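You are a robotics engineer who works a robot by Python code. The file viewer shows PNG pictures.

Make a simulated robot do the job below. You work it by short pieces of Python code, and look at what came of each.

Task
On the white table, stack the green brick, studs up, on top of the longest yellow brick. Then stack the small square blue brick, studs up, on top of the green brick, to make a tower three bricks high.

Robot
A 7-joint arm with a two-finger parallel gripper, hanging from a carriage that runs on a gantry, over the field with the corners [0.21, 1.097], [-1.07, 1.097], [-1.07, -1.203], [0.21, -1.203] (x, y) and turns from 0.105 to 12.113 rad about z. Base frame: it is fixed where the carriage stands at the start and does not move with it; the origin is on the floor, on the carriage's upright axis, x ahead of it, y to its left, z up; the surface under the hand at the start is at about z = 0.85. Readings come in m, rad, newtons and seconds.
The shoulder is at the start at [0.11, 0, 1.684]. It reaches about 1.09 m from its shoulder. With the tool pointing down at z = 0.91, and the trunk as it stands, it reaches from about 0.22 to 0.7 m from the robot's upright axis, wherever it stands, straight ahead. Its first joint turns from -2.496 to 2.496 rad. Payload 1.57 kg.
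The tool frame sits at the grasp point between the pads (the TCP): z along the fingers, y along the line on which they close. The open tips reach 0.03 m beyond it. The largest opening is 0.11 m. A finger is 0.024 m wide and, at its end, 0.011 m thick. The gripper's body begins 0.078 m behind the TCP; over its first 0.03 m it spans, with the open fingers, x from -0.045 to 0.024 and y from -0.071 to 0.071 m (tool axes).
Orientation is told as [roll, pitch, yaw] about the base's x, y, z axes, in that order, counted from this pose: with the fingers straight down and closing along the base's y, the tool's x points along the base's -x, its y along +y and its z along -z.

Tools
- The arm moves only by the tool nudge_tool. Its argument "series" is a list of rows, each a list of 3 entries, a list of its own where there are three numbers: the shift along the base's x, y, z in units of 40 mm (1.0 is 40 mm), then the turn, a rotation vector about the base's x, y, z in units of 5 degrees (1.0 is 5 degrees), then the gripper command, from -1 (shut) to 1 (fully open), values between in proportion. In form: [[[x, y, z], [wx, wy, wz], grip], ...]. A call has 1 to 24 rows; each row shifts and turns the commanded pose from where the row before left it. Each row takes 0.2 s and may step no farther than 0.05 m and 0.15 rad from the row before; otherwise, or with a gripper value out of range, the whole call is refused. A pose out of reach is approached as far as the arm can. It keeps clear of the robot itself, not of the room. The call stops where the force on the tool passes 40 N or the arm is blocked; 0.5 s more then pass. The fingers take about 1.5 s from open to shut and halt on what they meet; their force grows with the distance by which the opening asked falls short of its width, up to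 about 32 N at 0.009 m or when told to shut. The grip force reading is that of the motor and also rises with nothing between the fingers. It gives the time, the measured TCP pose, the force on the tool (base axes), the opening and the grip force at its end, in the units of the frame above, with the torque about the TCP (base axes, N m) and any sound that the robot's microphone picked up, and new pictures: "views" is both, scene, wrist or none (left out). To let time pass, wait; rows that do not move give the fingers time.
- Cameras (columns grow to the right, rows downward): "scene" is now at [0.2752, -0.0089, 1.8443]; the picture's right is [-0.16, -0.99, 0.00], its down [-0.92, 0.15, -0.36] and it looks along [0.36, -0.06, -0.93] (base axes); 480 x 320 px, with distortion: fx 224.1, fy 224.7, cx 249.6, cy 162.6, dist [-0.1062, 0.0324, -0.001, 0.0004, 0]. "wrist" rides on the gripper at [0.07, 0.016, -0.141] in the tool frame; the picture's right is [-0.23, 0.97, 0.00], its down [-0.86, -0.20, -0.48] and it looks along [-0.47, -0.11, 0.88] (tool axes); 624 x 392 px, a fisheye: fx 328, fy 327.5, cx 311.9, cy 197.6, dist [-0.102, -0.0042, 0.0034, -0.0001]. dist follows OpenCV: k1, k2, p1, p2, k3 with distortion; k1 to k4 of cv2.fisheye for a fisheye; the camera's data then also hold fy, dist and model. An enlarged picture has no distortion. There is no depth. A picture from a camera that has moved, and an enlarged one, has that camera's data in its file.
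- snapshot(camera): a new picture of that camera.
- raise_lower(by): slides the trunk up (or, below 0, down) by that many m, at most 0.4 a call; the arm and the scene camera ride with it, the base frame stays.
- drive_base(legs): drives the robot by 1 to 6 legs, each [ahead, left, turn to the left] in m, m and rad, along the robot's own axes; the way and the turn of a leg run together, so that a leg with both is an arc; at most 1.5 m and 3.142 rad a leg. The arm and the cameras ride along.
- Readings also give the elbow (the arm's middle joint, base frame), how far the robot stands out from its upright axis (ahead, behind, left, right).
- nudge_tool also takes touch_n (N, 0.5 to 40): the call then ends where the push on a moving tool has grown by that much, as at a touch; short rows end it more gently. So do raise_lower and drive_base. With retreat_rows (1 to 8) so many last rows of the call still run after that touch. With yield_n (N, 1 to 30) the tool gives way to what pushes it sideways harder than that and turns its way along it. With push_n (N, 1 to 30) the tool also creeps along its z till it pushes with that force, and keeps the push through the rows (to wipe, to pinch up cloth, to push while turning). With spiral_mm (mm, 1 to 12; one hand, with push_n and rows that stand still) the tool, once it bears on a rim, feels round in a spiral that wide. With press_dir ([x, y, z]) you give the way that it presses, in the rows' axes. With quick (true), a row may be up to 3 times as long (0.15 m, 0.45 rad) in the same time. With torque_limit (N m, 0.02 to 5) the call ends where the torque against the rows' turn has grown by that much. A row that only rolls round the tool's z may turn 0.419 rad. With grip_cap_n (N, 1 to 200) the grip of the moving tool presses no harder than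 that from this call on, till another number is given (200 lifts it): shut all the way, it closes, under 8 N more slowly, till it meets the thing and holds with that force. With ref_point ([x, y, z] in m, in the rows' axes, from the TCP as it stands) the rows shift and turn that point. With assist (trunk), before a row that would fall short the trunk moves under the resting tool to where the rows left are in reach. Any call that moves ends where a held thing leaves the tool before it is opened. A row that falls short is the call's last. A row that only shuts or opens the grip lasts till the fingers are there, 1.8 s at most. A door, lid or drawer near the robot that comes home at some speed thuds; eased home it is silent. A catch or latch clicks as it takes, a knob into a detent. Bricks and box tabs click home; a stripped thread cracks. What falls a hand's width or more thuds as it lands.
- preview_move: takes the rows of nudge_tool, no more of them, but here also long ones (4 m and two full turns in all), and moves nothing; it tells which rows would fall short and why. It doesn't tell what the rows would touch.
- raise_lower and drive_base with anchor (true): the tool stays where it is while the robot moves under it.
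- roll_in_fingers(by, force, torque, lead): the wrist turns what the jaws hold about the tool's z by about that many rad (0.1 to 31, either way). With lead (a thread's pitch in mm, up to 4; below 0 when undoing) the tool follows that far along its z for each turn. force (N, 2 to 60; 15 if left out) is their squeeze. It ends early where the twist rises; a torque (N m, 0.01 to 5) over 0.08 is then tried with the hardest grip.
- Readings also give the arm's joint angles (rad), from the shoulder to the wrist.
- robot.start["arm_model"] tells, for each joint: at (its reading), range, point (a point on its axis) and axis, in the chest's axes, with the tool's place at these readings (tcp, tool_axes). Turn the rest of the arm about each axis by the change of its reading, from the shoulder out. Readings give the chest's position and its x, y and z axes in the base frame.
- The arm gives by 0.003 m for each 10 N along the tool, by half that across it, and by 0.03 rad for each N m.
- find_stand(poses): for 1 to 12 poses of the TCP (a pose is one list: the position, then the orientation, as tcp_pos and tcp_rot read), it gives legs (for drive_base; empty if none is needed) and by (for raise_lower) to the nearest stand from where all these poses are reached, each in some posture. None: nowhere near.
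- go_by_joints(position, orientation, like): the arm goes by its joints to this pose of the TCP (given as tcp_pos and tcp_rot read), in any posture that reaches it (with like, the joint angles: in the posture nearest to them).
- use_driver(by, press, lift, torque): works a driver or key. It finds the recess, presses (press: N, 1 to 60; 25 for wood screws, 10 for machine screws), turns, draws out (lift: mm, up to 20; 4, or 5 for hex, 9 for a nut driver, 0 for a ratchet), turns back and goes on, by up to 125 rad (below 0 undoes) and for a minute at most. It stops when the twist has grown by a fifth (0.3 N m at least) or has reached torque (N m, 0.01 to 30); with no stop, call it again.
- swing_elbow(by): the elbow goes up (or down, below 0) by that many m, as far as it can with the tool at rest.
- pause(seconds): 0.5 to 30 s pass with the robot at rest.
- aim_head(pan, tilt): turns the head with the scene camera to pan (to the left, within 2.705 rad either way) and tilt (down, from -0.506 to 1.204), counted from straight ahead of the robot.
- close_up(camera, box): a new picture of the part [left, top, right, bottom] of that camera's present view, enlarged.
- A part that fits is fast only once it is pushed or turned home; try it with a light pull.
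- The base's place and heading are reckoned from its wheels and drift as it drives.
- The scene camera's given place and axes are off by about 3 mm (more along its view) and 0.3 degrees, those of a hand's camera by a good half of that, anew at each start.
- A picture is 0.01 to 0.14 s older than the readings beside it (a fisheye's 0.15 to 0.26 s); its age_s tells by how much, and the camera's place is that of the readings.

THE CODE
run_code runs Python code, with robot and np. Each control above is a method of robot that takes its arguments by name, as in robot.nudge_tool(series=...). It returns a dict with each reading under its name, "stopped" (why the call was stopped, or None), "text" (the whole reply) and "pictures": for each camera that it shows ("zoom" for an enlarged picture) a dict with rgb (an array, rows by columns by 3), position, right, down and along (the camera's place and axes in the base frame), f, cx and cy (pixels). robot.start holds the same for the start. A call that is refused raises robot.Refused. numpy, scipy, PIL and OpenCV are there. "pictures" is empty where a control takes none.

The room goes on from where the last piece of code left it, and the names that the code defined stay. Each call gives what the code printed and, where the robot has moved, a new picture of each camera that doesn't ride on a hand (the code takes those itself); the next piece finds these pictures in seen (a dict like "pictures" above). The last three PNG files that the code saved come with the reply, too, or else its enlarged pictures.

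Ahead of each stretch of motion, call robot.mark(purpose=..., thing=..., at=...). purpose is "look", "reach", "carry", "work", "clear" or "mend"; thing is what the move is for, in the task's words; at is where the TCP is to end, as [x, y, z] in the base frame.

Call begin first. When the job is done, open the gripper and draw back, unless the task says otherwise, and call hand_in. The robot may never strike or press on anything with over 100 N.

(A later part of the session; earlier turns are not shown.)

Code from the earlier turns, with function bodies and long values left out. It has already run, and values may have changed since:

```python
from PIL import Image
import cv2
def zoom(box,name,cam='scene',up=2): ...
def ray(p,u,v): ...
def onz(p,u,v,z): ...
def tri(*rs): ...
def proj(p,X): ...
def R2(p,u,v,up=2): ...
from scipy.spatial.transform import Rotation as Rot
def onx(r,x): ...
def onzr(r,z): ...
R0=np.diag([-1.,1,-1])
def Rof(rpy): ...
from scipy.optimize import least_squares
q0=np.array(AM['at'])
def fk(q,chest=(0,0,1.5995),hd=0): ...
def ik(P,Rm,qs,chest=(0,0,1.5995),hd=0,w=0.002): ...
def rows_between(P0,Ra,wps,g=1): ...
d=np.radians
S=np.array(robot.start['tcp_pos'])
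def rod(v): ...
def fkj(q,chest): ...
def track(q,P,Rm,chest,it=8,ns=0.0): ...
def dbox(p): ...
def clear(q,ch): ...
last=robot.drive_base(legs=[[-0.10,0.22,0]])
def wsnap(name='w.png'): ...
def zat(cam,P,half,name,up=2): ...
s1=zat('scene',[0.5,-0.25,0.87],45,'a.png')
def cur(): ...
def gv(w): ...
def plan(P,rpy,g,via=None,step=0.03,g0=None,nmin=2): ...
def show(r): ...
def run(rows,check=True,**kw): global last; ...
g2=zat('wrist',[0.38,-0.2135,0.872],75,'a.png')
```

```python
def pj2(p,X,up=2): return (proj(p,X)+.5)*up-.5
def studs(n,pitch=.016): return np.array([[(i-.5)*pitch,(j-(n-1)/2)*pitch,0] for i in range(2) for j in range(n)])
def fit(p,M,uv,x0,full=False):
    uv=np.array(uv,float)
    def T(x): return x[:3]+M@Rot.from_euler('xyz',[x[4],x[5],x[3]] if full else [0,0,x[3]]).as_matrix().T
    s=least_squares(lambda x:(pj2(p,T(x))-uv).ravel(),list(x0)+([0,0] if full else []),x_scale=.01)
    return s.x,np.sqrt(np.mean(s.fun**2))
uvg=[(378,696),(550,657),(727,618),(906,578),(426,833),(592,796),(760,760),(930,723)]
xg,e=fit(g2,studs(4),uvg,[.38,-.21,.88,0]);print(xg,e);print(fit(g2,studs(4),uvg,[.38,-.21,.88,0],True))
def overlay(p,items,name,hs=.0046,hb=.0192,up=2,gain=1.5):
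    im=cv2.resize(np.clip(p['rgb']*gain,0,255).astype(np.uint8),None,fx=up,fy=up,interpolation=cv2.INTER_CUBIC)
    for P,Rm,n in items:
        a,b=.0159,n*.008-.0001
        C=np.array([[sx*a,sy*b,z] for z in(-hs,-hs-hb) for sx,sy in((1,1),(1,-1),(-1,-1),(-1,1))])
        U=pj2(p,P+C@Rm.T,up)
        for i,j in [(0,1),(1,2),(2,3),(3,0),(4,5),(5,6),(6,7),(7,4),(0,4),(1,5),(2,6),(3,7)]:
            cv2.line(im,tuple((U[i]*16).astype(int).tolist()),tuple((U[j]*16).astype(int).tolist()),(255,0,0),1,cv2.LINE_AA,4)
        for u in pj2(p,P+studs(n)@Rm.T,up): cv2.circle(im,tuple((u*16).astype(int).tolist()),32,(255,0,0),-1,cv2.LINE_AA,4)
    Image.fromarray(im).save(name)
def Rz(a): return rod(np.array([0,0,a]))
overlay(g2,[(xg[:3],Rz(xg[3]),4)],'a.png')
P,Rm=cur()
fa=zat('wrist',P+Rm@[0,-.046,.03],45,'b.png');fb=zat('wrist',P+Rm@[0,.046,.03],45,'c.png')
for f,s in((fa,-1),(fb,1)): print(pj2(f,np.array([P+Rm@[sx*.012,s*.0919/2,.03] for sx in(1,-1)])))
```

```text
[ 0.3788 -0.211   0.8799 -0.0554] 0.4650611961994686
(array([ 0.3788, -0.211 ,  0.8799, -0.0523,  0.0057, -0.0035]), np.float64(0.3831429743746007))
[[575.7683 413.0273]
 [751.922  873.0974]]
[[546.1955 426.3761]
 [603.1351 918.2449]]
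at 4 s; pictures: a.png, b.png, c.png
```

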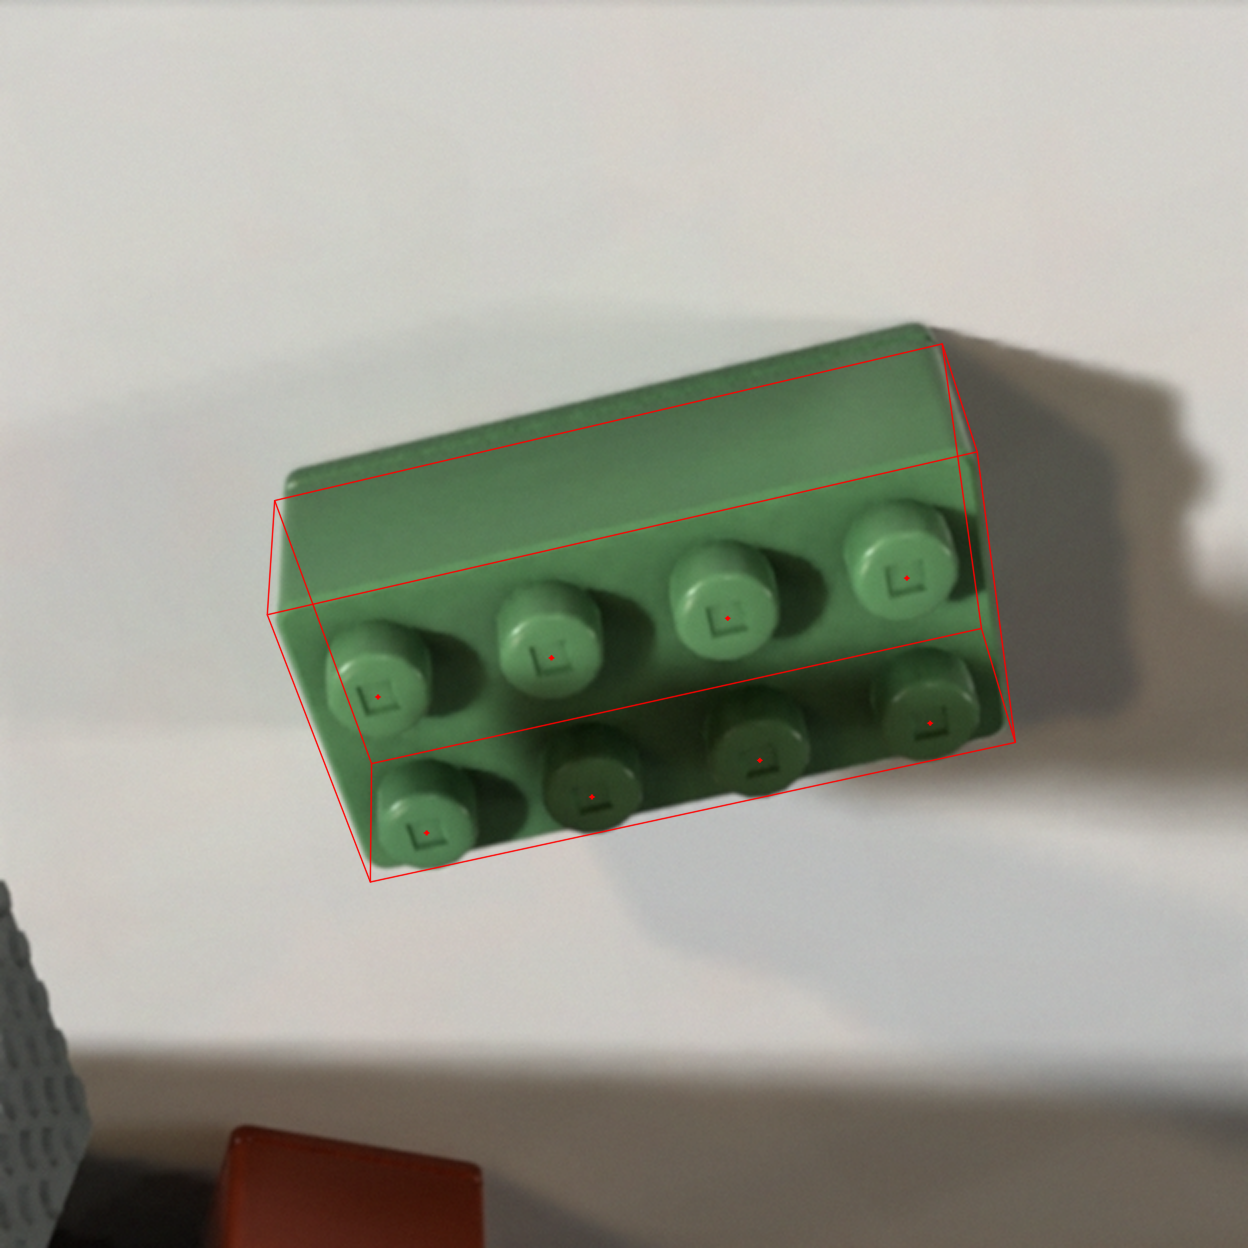

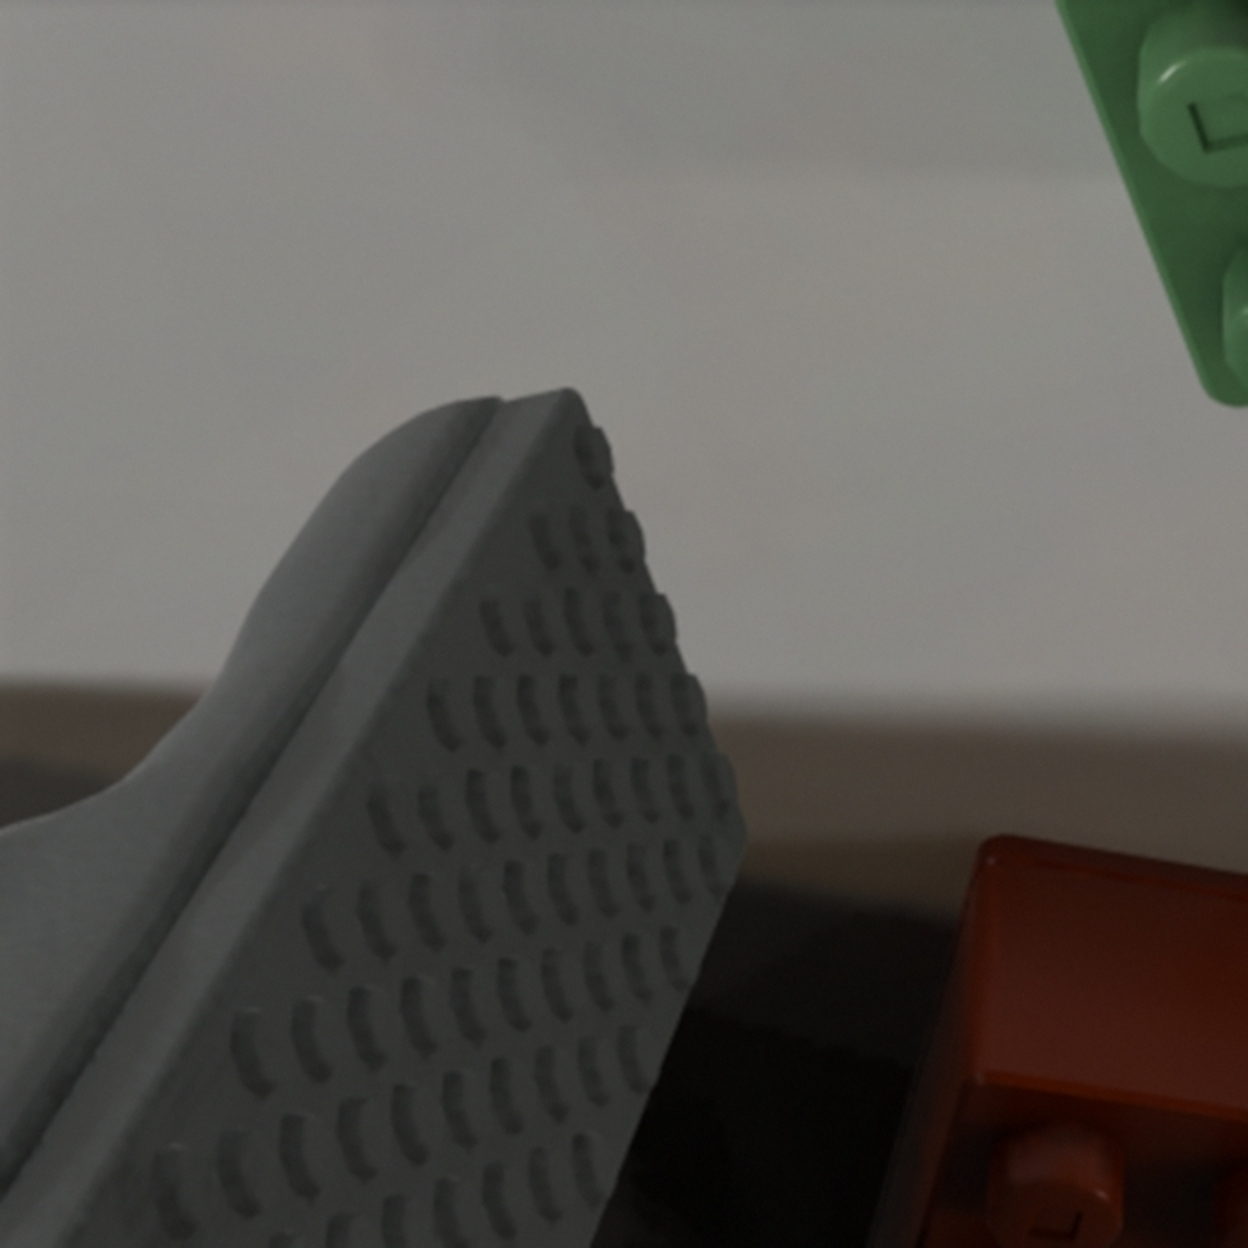

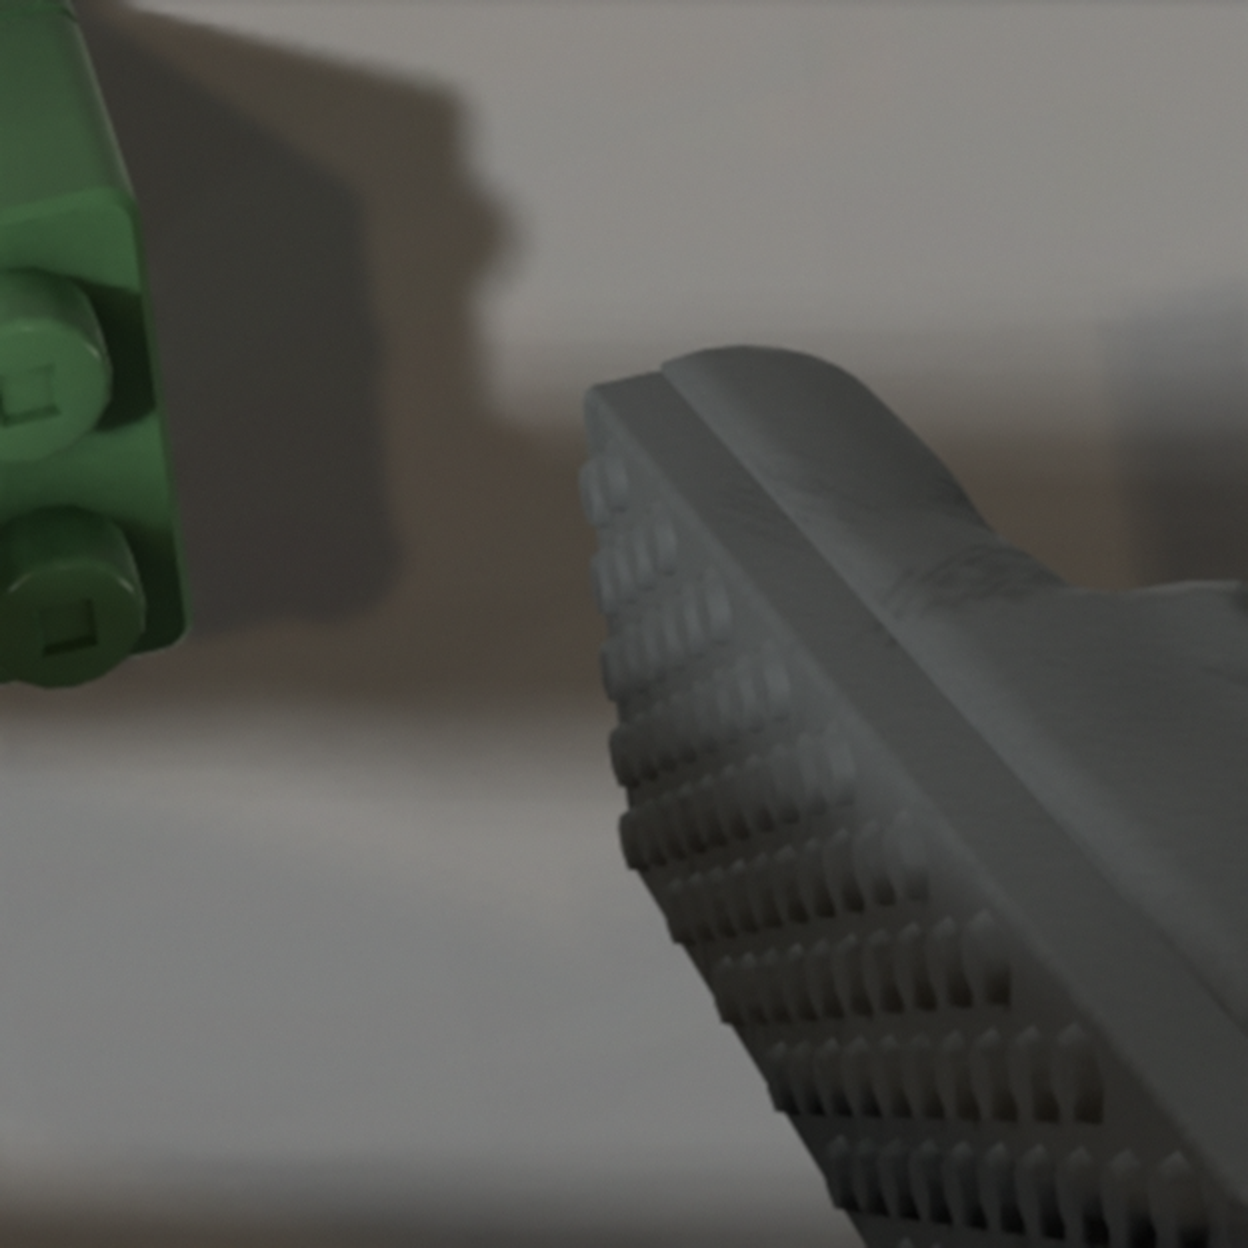

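```python
robot.mark(purpose='reach',thing='green brick',at=[0.374,-0.2113,0.893])
run(plan([0.374,-0.2113,0.893],[0,-d(17),-.054],gv(.09),step=0.02))
g3=zat('wrist',[0.38,-0.2115,0.87],100,'a.png')
print(pj2(g3,xg[:3]+studs(4)@Rz(xg[3]).T).round())
```

```text
clock: 5.9
tcp_pos: [0.3743, -0.2126, 0.8917]
tcp_rot: [-0.001, -0.298, -0.055]
force: [0.4, -0.6, -1.0]
ft_torque: [0.03, -0.01, 0.0]
grip_width: 0.0919
grip_force: 0.1
joint angles: [-1.304, -0.213, 0.442, -0.058, -0.469, 0.339, 2.183]
joints allow a turn about the tool's z of: [0.873, -5.236]
robot x, y, heading: [-0.1026, 0.2203, 0.006]
[[355. 712.]
 [526. 676.]
 [700. 639.]
 [878. 601.]
 [407. 832.]
 [567. 799.]
 [730. 765.]
 [897. 731.]]
at 6 s; pictures: scene, a.png
```

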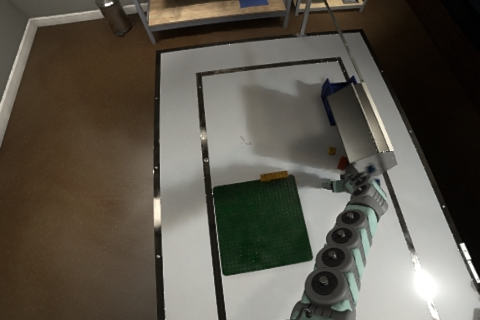

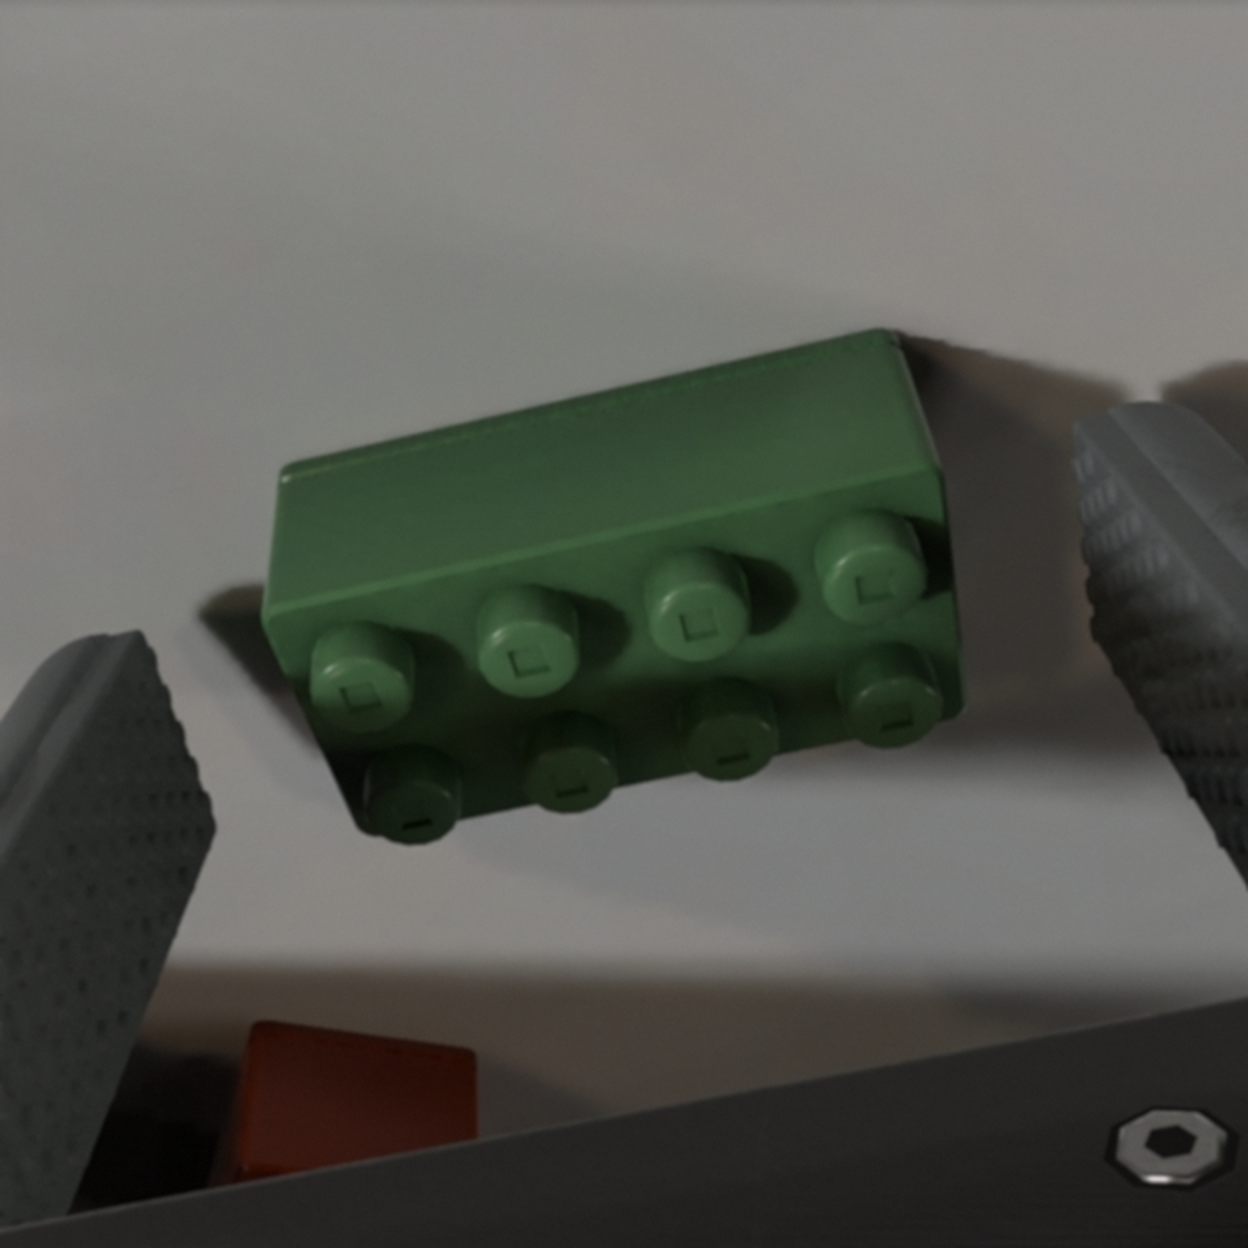

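```python
uvg3=[(361,697),(529,661),(699,624),(873,586),(414,812),(570,779),(730,745),(894,710)]
for pt in (.0155,.0158,.016,.0165):
    print(pt,fit(g2,studs(4,pt),uvg,[.38,-.21,.88,0]),fit(g3,studs(4,pt),uvg3,[.38,-.21,.88,0]))
x3,_=fit(g3,studs(4),uvg3,[.38,-.21,.88,0])
print(fit(g3,studs(4),uvg3,[.38,-.21,.88,0],True))
def onplane(r,P,n): o,dd=r; return o+dd*((P-o)@n)/(dd@n)
Rg=Rz(x3[3])
for uv in [(600,392),(600,540)]:
    print(Rg.T@(onplane(R2(g3,*uv),x3[:3]+Rg@[-.0159,0,0],Rg[:,0])-x3[:3]))
P,Rm=cur()
for uv,s in [((138,631),-1),((216,828),-1),((1075,424),1)]:
    X=onplane(R2(g3,*uv),P+Rm@[0,0,.03],Rm[:,2]);print(Rm.T@(X-P),Rg.T@(X-x3[:3]))
print(Rm.T@(g3['position']-P))
```

```text
0.0155 (array([ 0.3747, -0.2103,  0.8856, -0.0554]), np.float64(0.46506119619942915)) (array([ 0.3767, -0.2103,  0.88  , -0.0474]), np.float64(1.2536600793230657))
0.0158 (array([ 0.3772, -0.2107,  0.8822, -0.0554]), np.float64(0.46506119619945935)) (array([ 0.3788, -0.2107,  0.8775, -0.0474]), np.float64(1.253660079323044))
0.016 (array([ 0.3788, -0.211 ,  0.8799, -0.0554]), np.float64(0.4650611961994686)) (array([ 0.3802, -0.2109,  0.8759, -0.0474]), np.float64(1.2536600793230692))
0.0165 (array([ 0.3829, -0.2116,  0.8742, -0.0554]), np.float64(0.4650611961994279)) (array([ 0.3837, -0.2116,  0.8719, -0.0474]), np.float64(1.2536600793230237))
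(array([ 0.3798, -0.2109,  0.8763, -0.0432,  0.0068,  0.0292]), np.float64(0.43784141827335454))
[-0.0159  0.0024 -0.0289]
[-0.0159  0.0009 -0.0047]
[ 0.0122 -0.0458  0.03  ] [-0.009  -0.0478 -0.0165]
[-0.011  -0.0456  0.03  ] [ 0.0131 -0.0477 -0.0097]
[0.0122 0.0482 0.03  ] [-0.0082  0.0463 -0.0165]
[ 0.0694  0.016  -0.1394]
at 6 s; pictures: none, as the robot has not moved
```

```python
g3b=zat('wrist',[0.38,-0.2115,0.87],100,'a.png')
for z in (g3,g3b): print({k:v for k,v in z.items() if k!='rgb'})
def bright(p,name,up=2,gam=.6):
    a=(p['rgb']/255.)**gam;a=np.clip((a-.12)*1.4,0,1)
    Image.fromarray(cv2.resize((a*255).astype(np.uint8),None,fx=up,fy=up,interpolation=cv2.INTER_CUBIC)).save(name)
bright(g3b,'a.png')
print(robot.snapshot(camera='wrist')['text'])
```

```text
{'position': array([ 0.2681, -0.1906,  1.0046]), 'right': array([0.2688, 0.961 , 0.0655]), 'down': array([ 0.6658, -0.2345,  0.7084]), 'along': array([ 0.6961, -0.1468, -0.7028]), 'f': 905.3, 'cx': 304.5, 'cy': 414.0, 'age_s': 0.239}
{'position': array([ 0.2681, -0.1906,  1.0046]), 'right': array([0.2688, 0.961 , 0.0655]), 'down': array([ 0.6658, -0.2345,  0.7084]), 'along': array([ 0.6961, -0.1468, -0.7028]), 'f': 905.3, 'cx': 304.5, 'cy': 414.0, 'age_s': 0.239}
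taken
at 6 s; pictures: a.png
```

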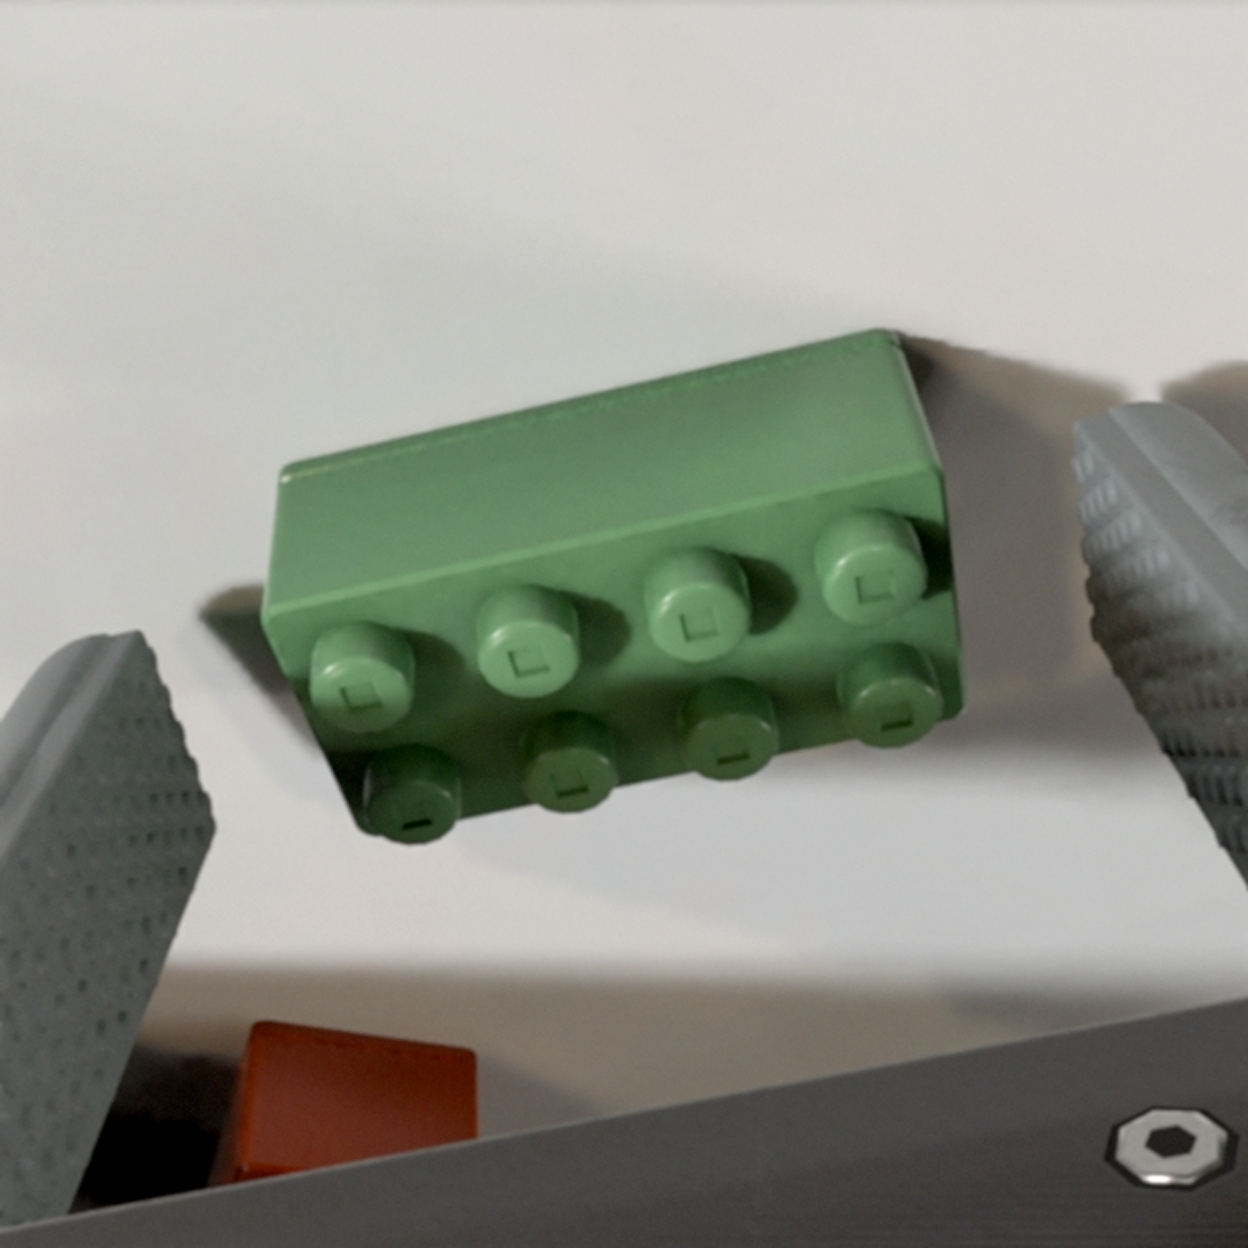

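```python
run([[[0,0.0005/.04,-0.002/.04],[0,0,0],-1],[[0,0,0],[0,0,0],-1]],check=False)
g4=zat('wrist',[0.38,-0.2115,0.87],100,'a.png');bright(g4,'a.png')
```

```text
clock: 7.2
tcp_pos: [0.3742, -0.211, 0.8904]
tcp_rot: [-0.003, -0.298, -0.054]
force: [1.6, 1.0, -0.7]
ft_torque: [0.01, 0.0, 0.04]
grip_width: 0.0628
grip_force: 31.3
joint angles: [-1.306, -0.213, 0.44, -0.058, -0.466, 0.337, 2.182]
joints allow a turn about the tool's z of: [0.873, -5.236]
robot x, y, heading: [-0.1025, 0.2203, 0.006]
at 7 s; pictures: scene, a.png
```

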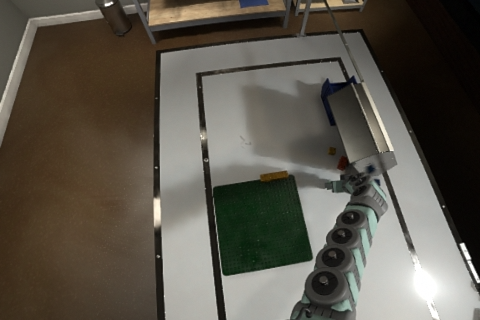

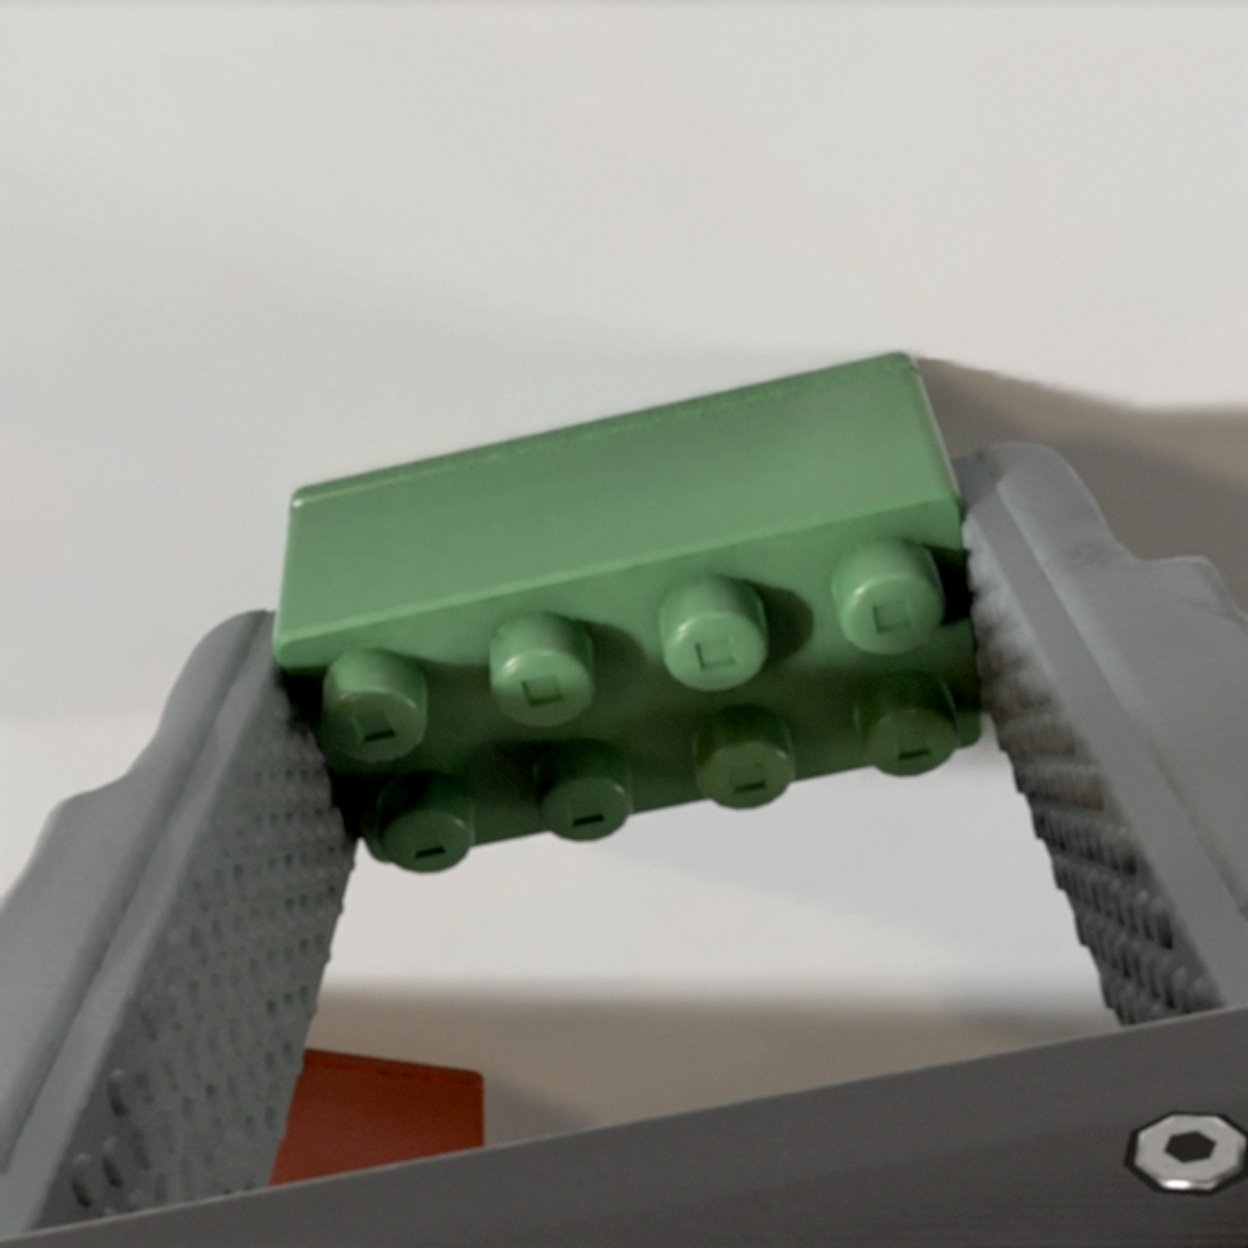

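```python
robot.mark(purpose='carry',thing='green brick',at=[0.462,0.05,0.917])
r=run(plan([0.356,-0.195,0.952],[0,-d(17),0],-1,via=[0.37,-0.211,0.93],step=0.025))
if r and not r['stopped'] and r['grip_width']>.055:
    last=robot.drive_base(legs=[[0.08,0.244,0]]);show(last)
w3=wsnap()
y1=zat('wrist',[0.455,0.05,0.895],135,'a.png');bright(y1,'a.png')
s3=zat('scene',[0.55,-0.3,0.87],55,'b.png')
```

```text
clock: 8.8
tcp_pos: [0.3568, -0.1969, 0.9519]
tcp_rot: [0.0, -0.295, 0.004]
force: [0.4, 0.1, -0.7]
ft_torque: [0.0, 0.0, 0.0]
grip_width: 0.0628
grip_force: 32.0
joint angles: [-1.229, -0.077, 0.572, -0.215, -0.813, 0.466, 1.831]
joints allow a turn about the tool's z of: [1.047, -4.887]
robot x, y, heading: [-0.1025, 0.2203, 0.006]
clock: 10.8
tcp_pos: [0.4366, 0.0454, 0.9516]
tcp_rot: [0.0, -0.295, 0.004]
force: [-0.2, 0.4, -0.6]
ft_torque: [0.0, -0.01, -0.03]
grip_width: 0.0628
grip_force: 31.4
joint angles: [-1.23, -0.075, 0.572, -0.216, -0.815, 0.466, 1.829]
robot x, y, heading: [-0.0236, 0.4582, 0.005]
at 11 s; pictures: scene, w.png, a.png, b.png
```

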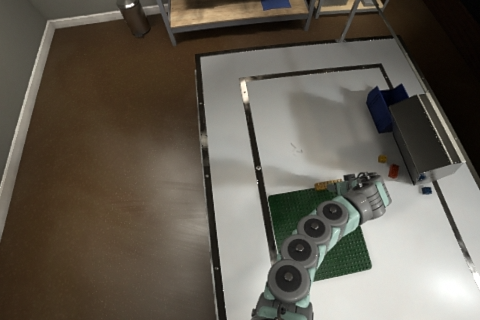

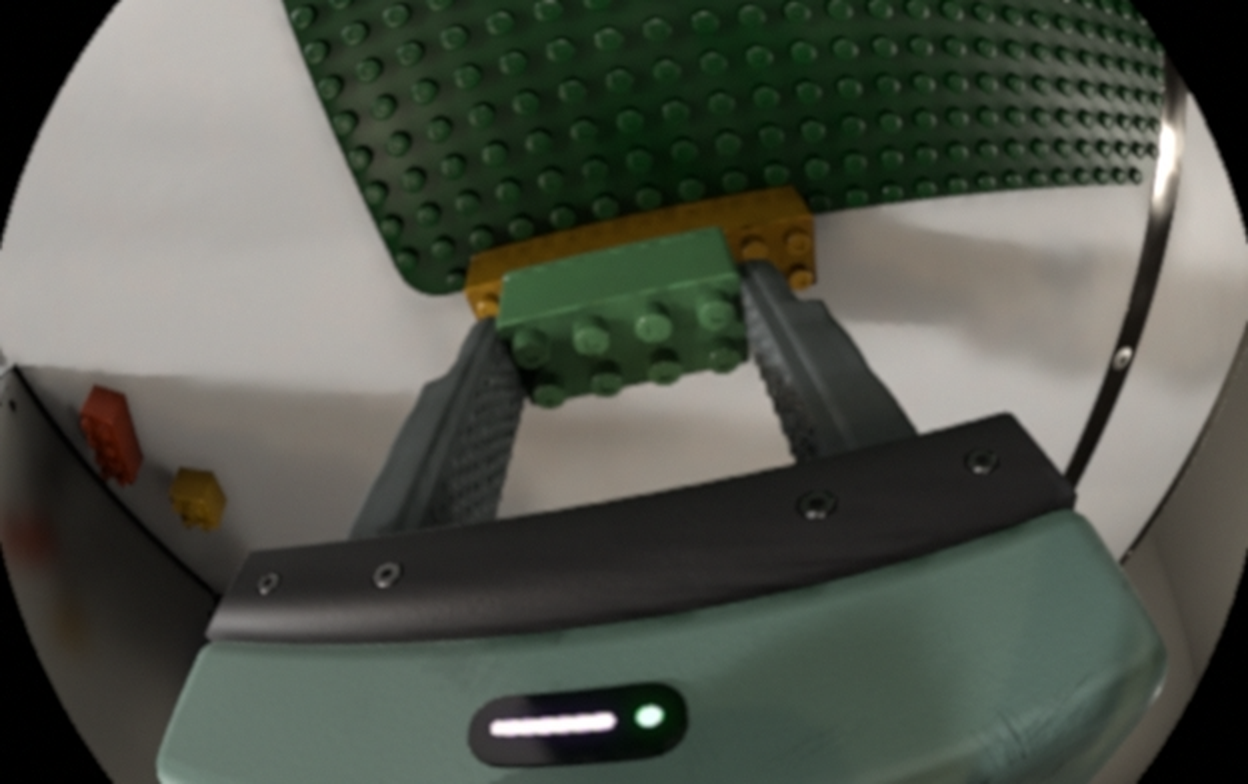

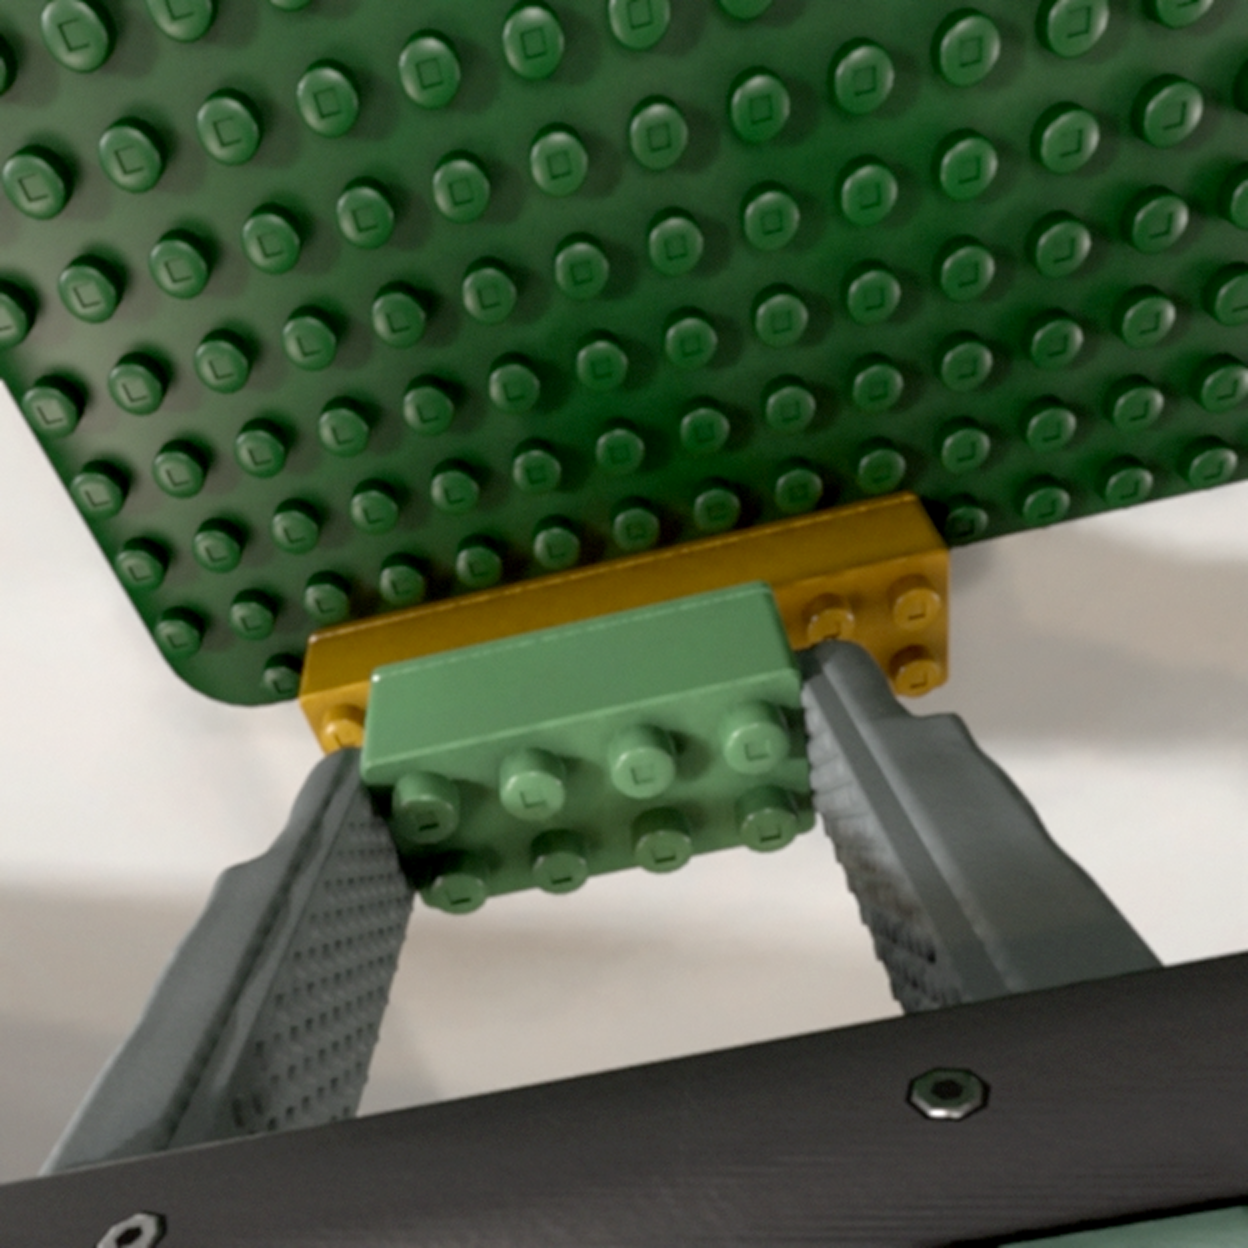

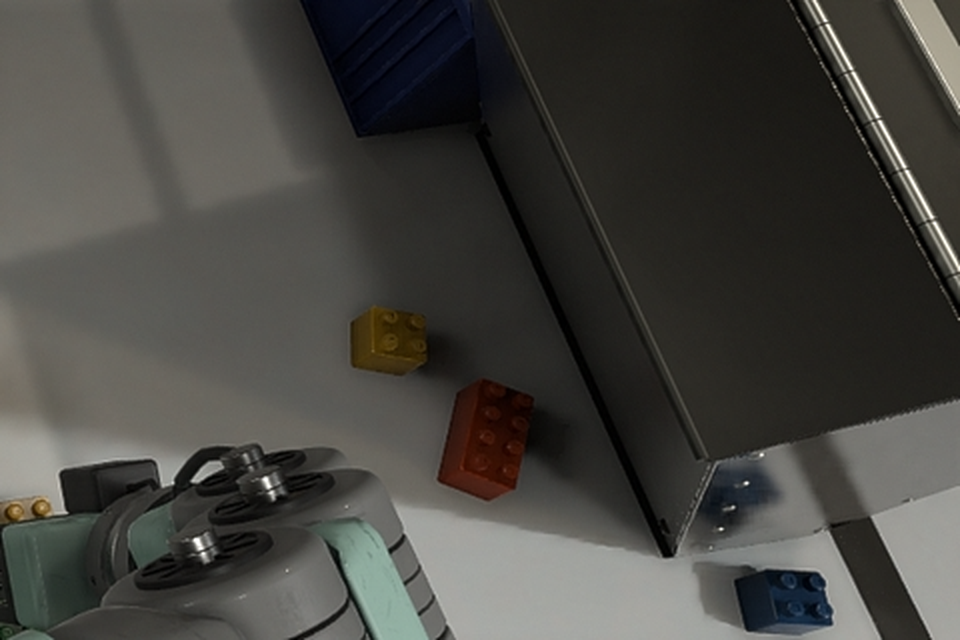

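```python
pl={(-1,0):(177,637),(-1,1):(251,620),(-1,2):(326,602),(-1,3):(402,584),(-1,4):(478,566),(-1,5):(557,548),(-1,6):(636,529),(-1,7):(716,510),(-1,8):(798,490),(-1,9):(881,471),(-1,10):(965,451),(-1,11):(1051,431),(-1,12):(1138,410),(0,11):(1046,506),(0,12):(1129,486),
(-5,1):(88,293),(-5,2):(178,268),(-5,3):(271,243),(-5,4):(365,217),(-5,5):(461,190),(-5,6):(558,163),(-5,7):(659,136),(-5,8):(760,108),(-5,9):(864,79),(-5,10):(970,50)}
Mp=np.array([[(i-.5)*.016,(j-5.5)*.016,0] for i,j in pl])
xp,e=fit(y1,Mp,list(pl.values()),[.468,.05,.857,0],True);print(xp,e)
Rp=Rot.from_euler('xyz',[xp[4],xp[5],xp[3]]).as_matrix()
for (i,j),uv in {(0,9):(917,607),(0,8):(829,626),(1,9):(917,677),(0,2):(343,738)}.items():
    X=onplane(R2(y1,*uv),xp[:3]+Rp@[(i-.5)*.016,0,0],Rp[:,0]);print(i,j,Rp.T@(X-xp[:3]))
g5=zat('wrist',[0.443,0.046,0.925],85,'b.png');bright(g5,'b.png')
uvh=[(426,817),(533,794),(643,772),(755,748),(459,891),(560,870),(663,849),(769,827)]
xh,e=fit(y1,studs(4),uvh,[.44,.045,.94,0],True);print(xh,e)
uvg4=[(375,727),(543,691),(715,654),(891,616),(428,840),(586,807),(746,774),(910,740)]
print(fit(g4,studs(4),uvg4,[.38,-.21,.88,0],True))
overlay(y1,[(xp[:3]+Rp@[0,0,.025],Rp,8),(xh[:3],Rot.from_euler('xyz',[xh[4],xh[5],xh[3]]).as_matrix(),4)],'a.png',hs=.005,hb=.024)
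```

```text
[0.4647 0.0529 0.8579 0.0046 0.0011 0.0018] 0.5303338920812966
0 9 [-0.008   0.0564  0.0236]
0 8 [-0.008   0.04    0.0234]
1 9 [0.008  0.0561 0.0238]
0 2 [-0.008  -0.0564  0.0244]
[0.4404 0.0476 0.9408 0.0122 0.0131 0.0265] 0.4359118003517321
(array([ 0.3804, -0.2106,  0.8801, -0.0464,  0.0061,  0.0322]), np.float64(0.2509335248716319))
at 11 s; pictures: b.png, a.png
```

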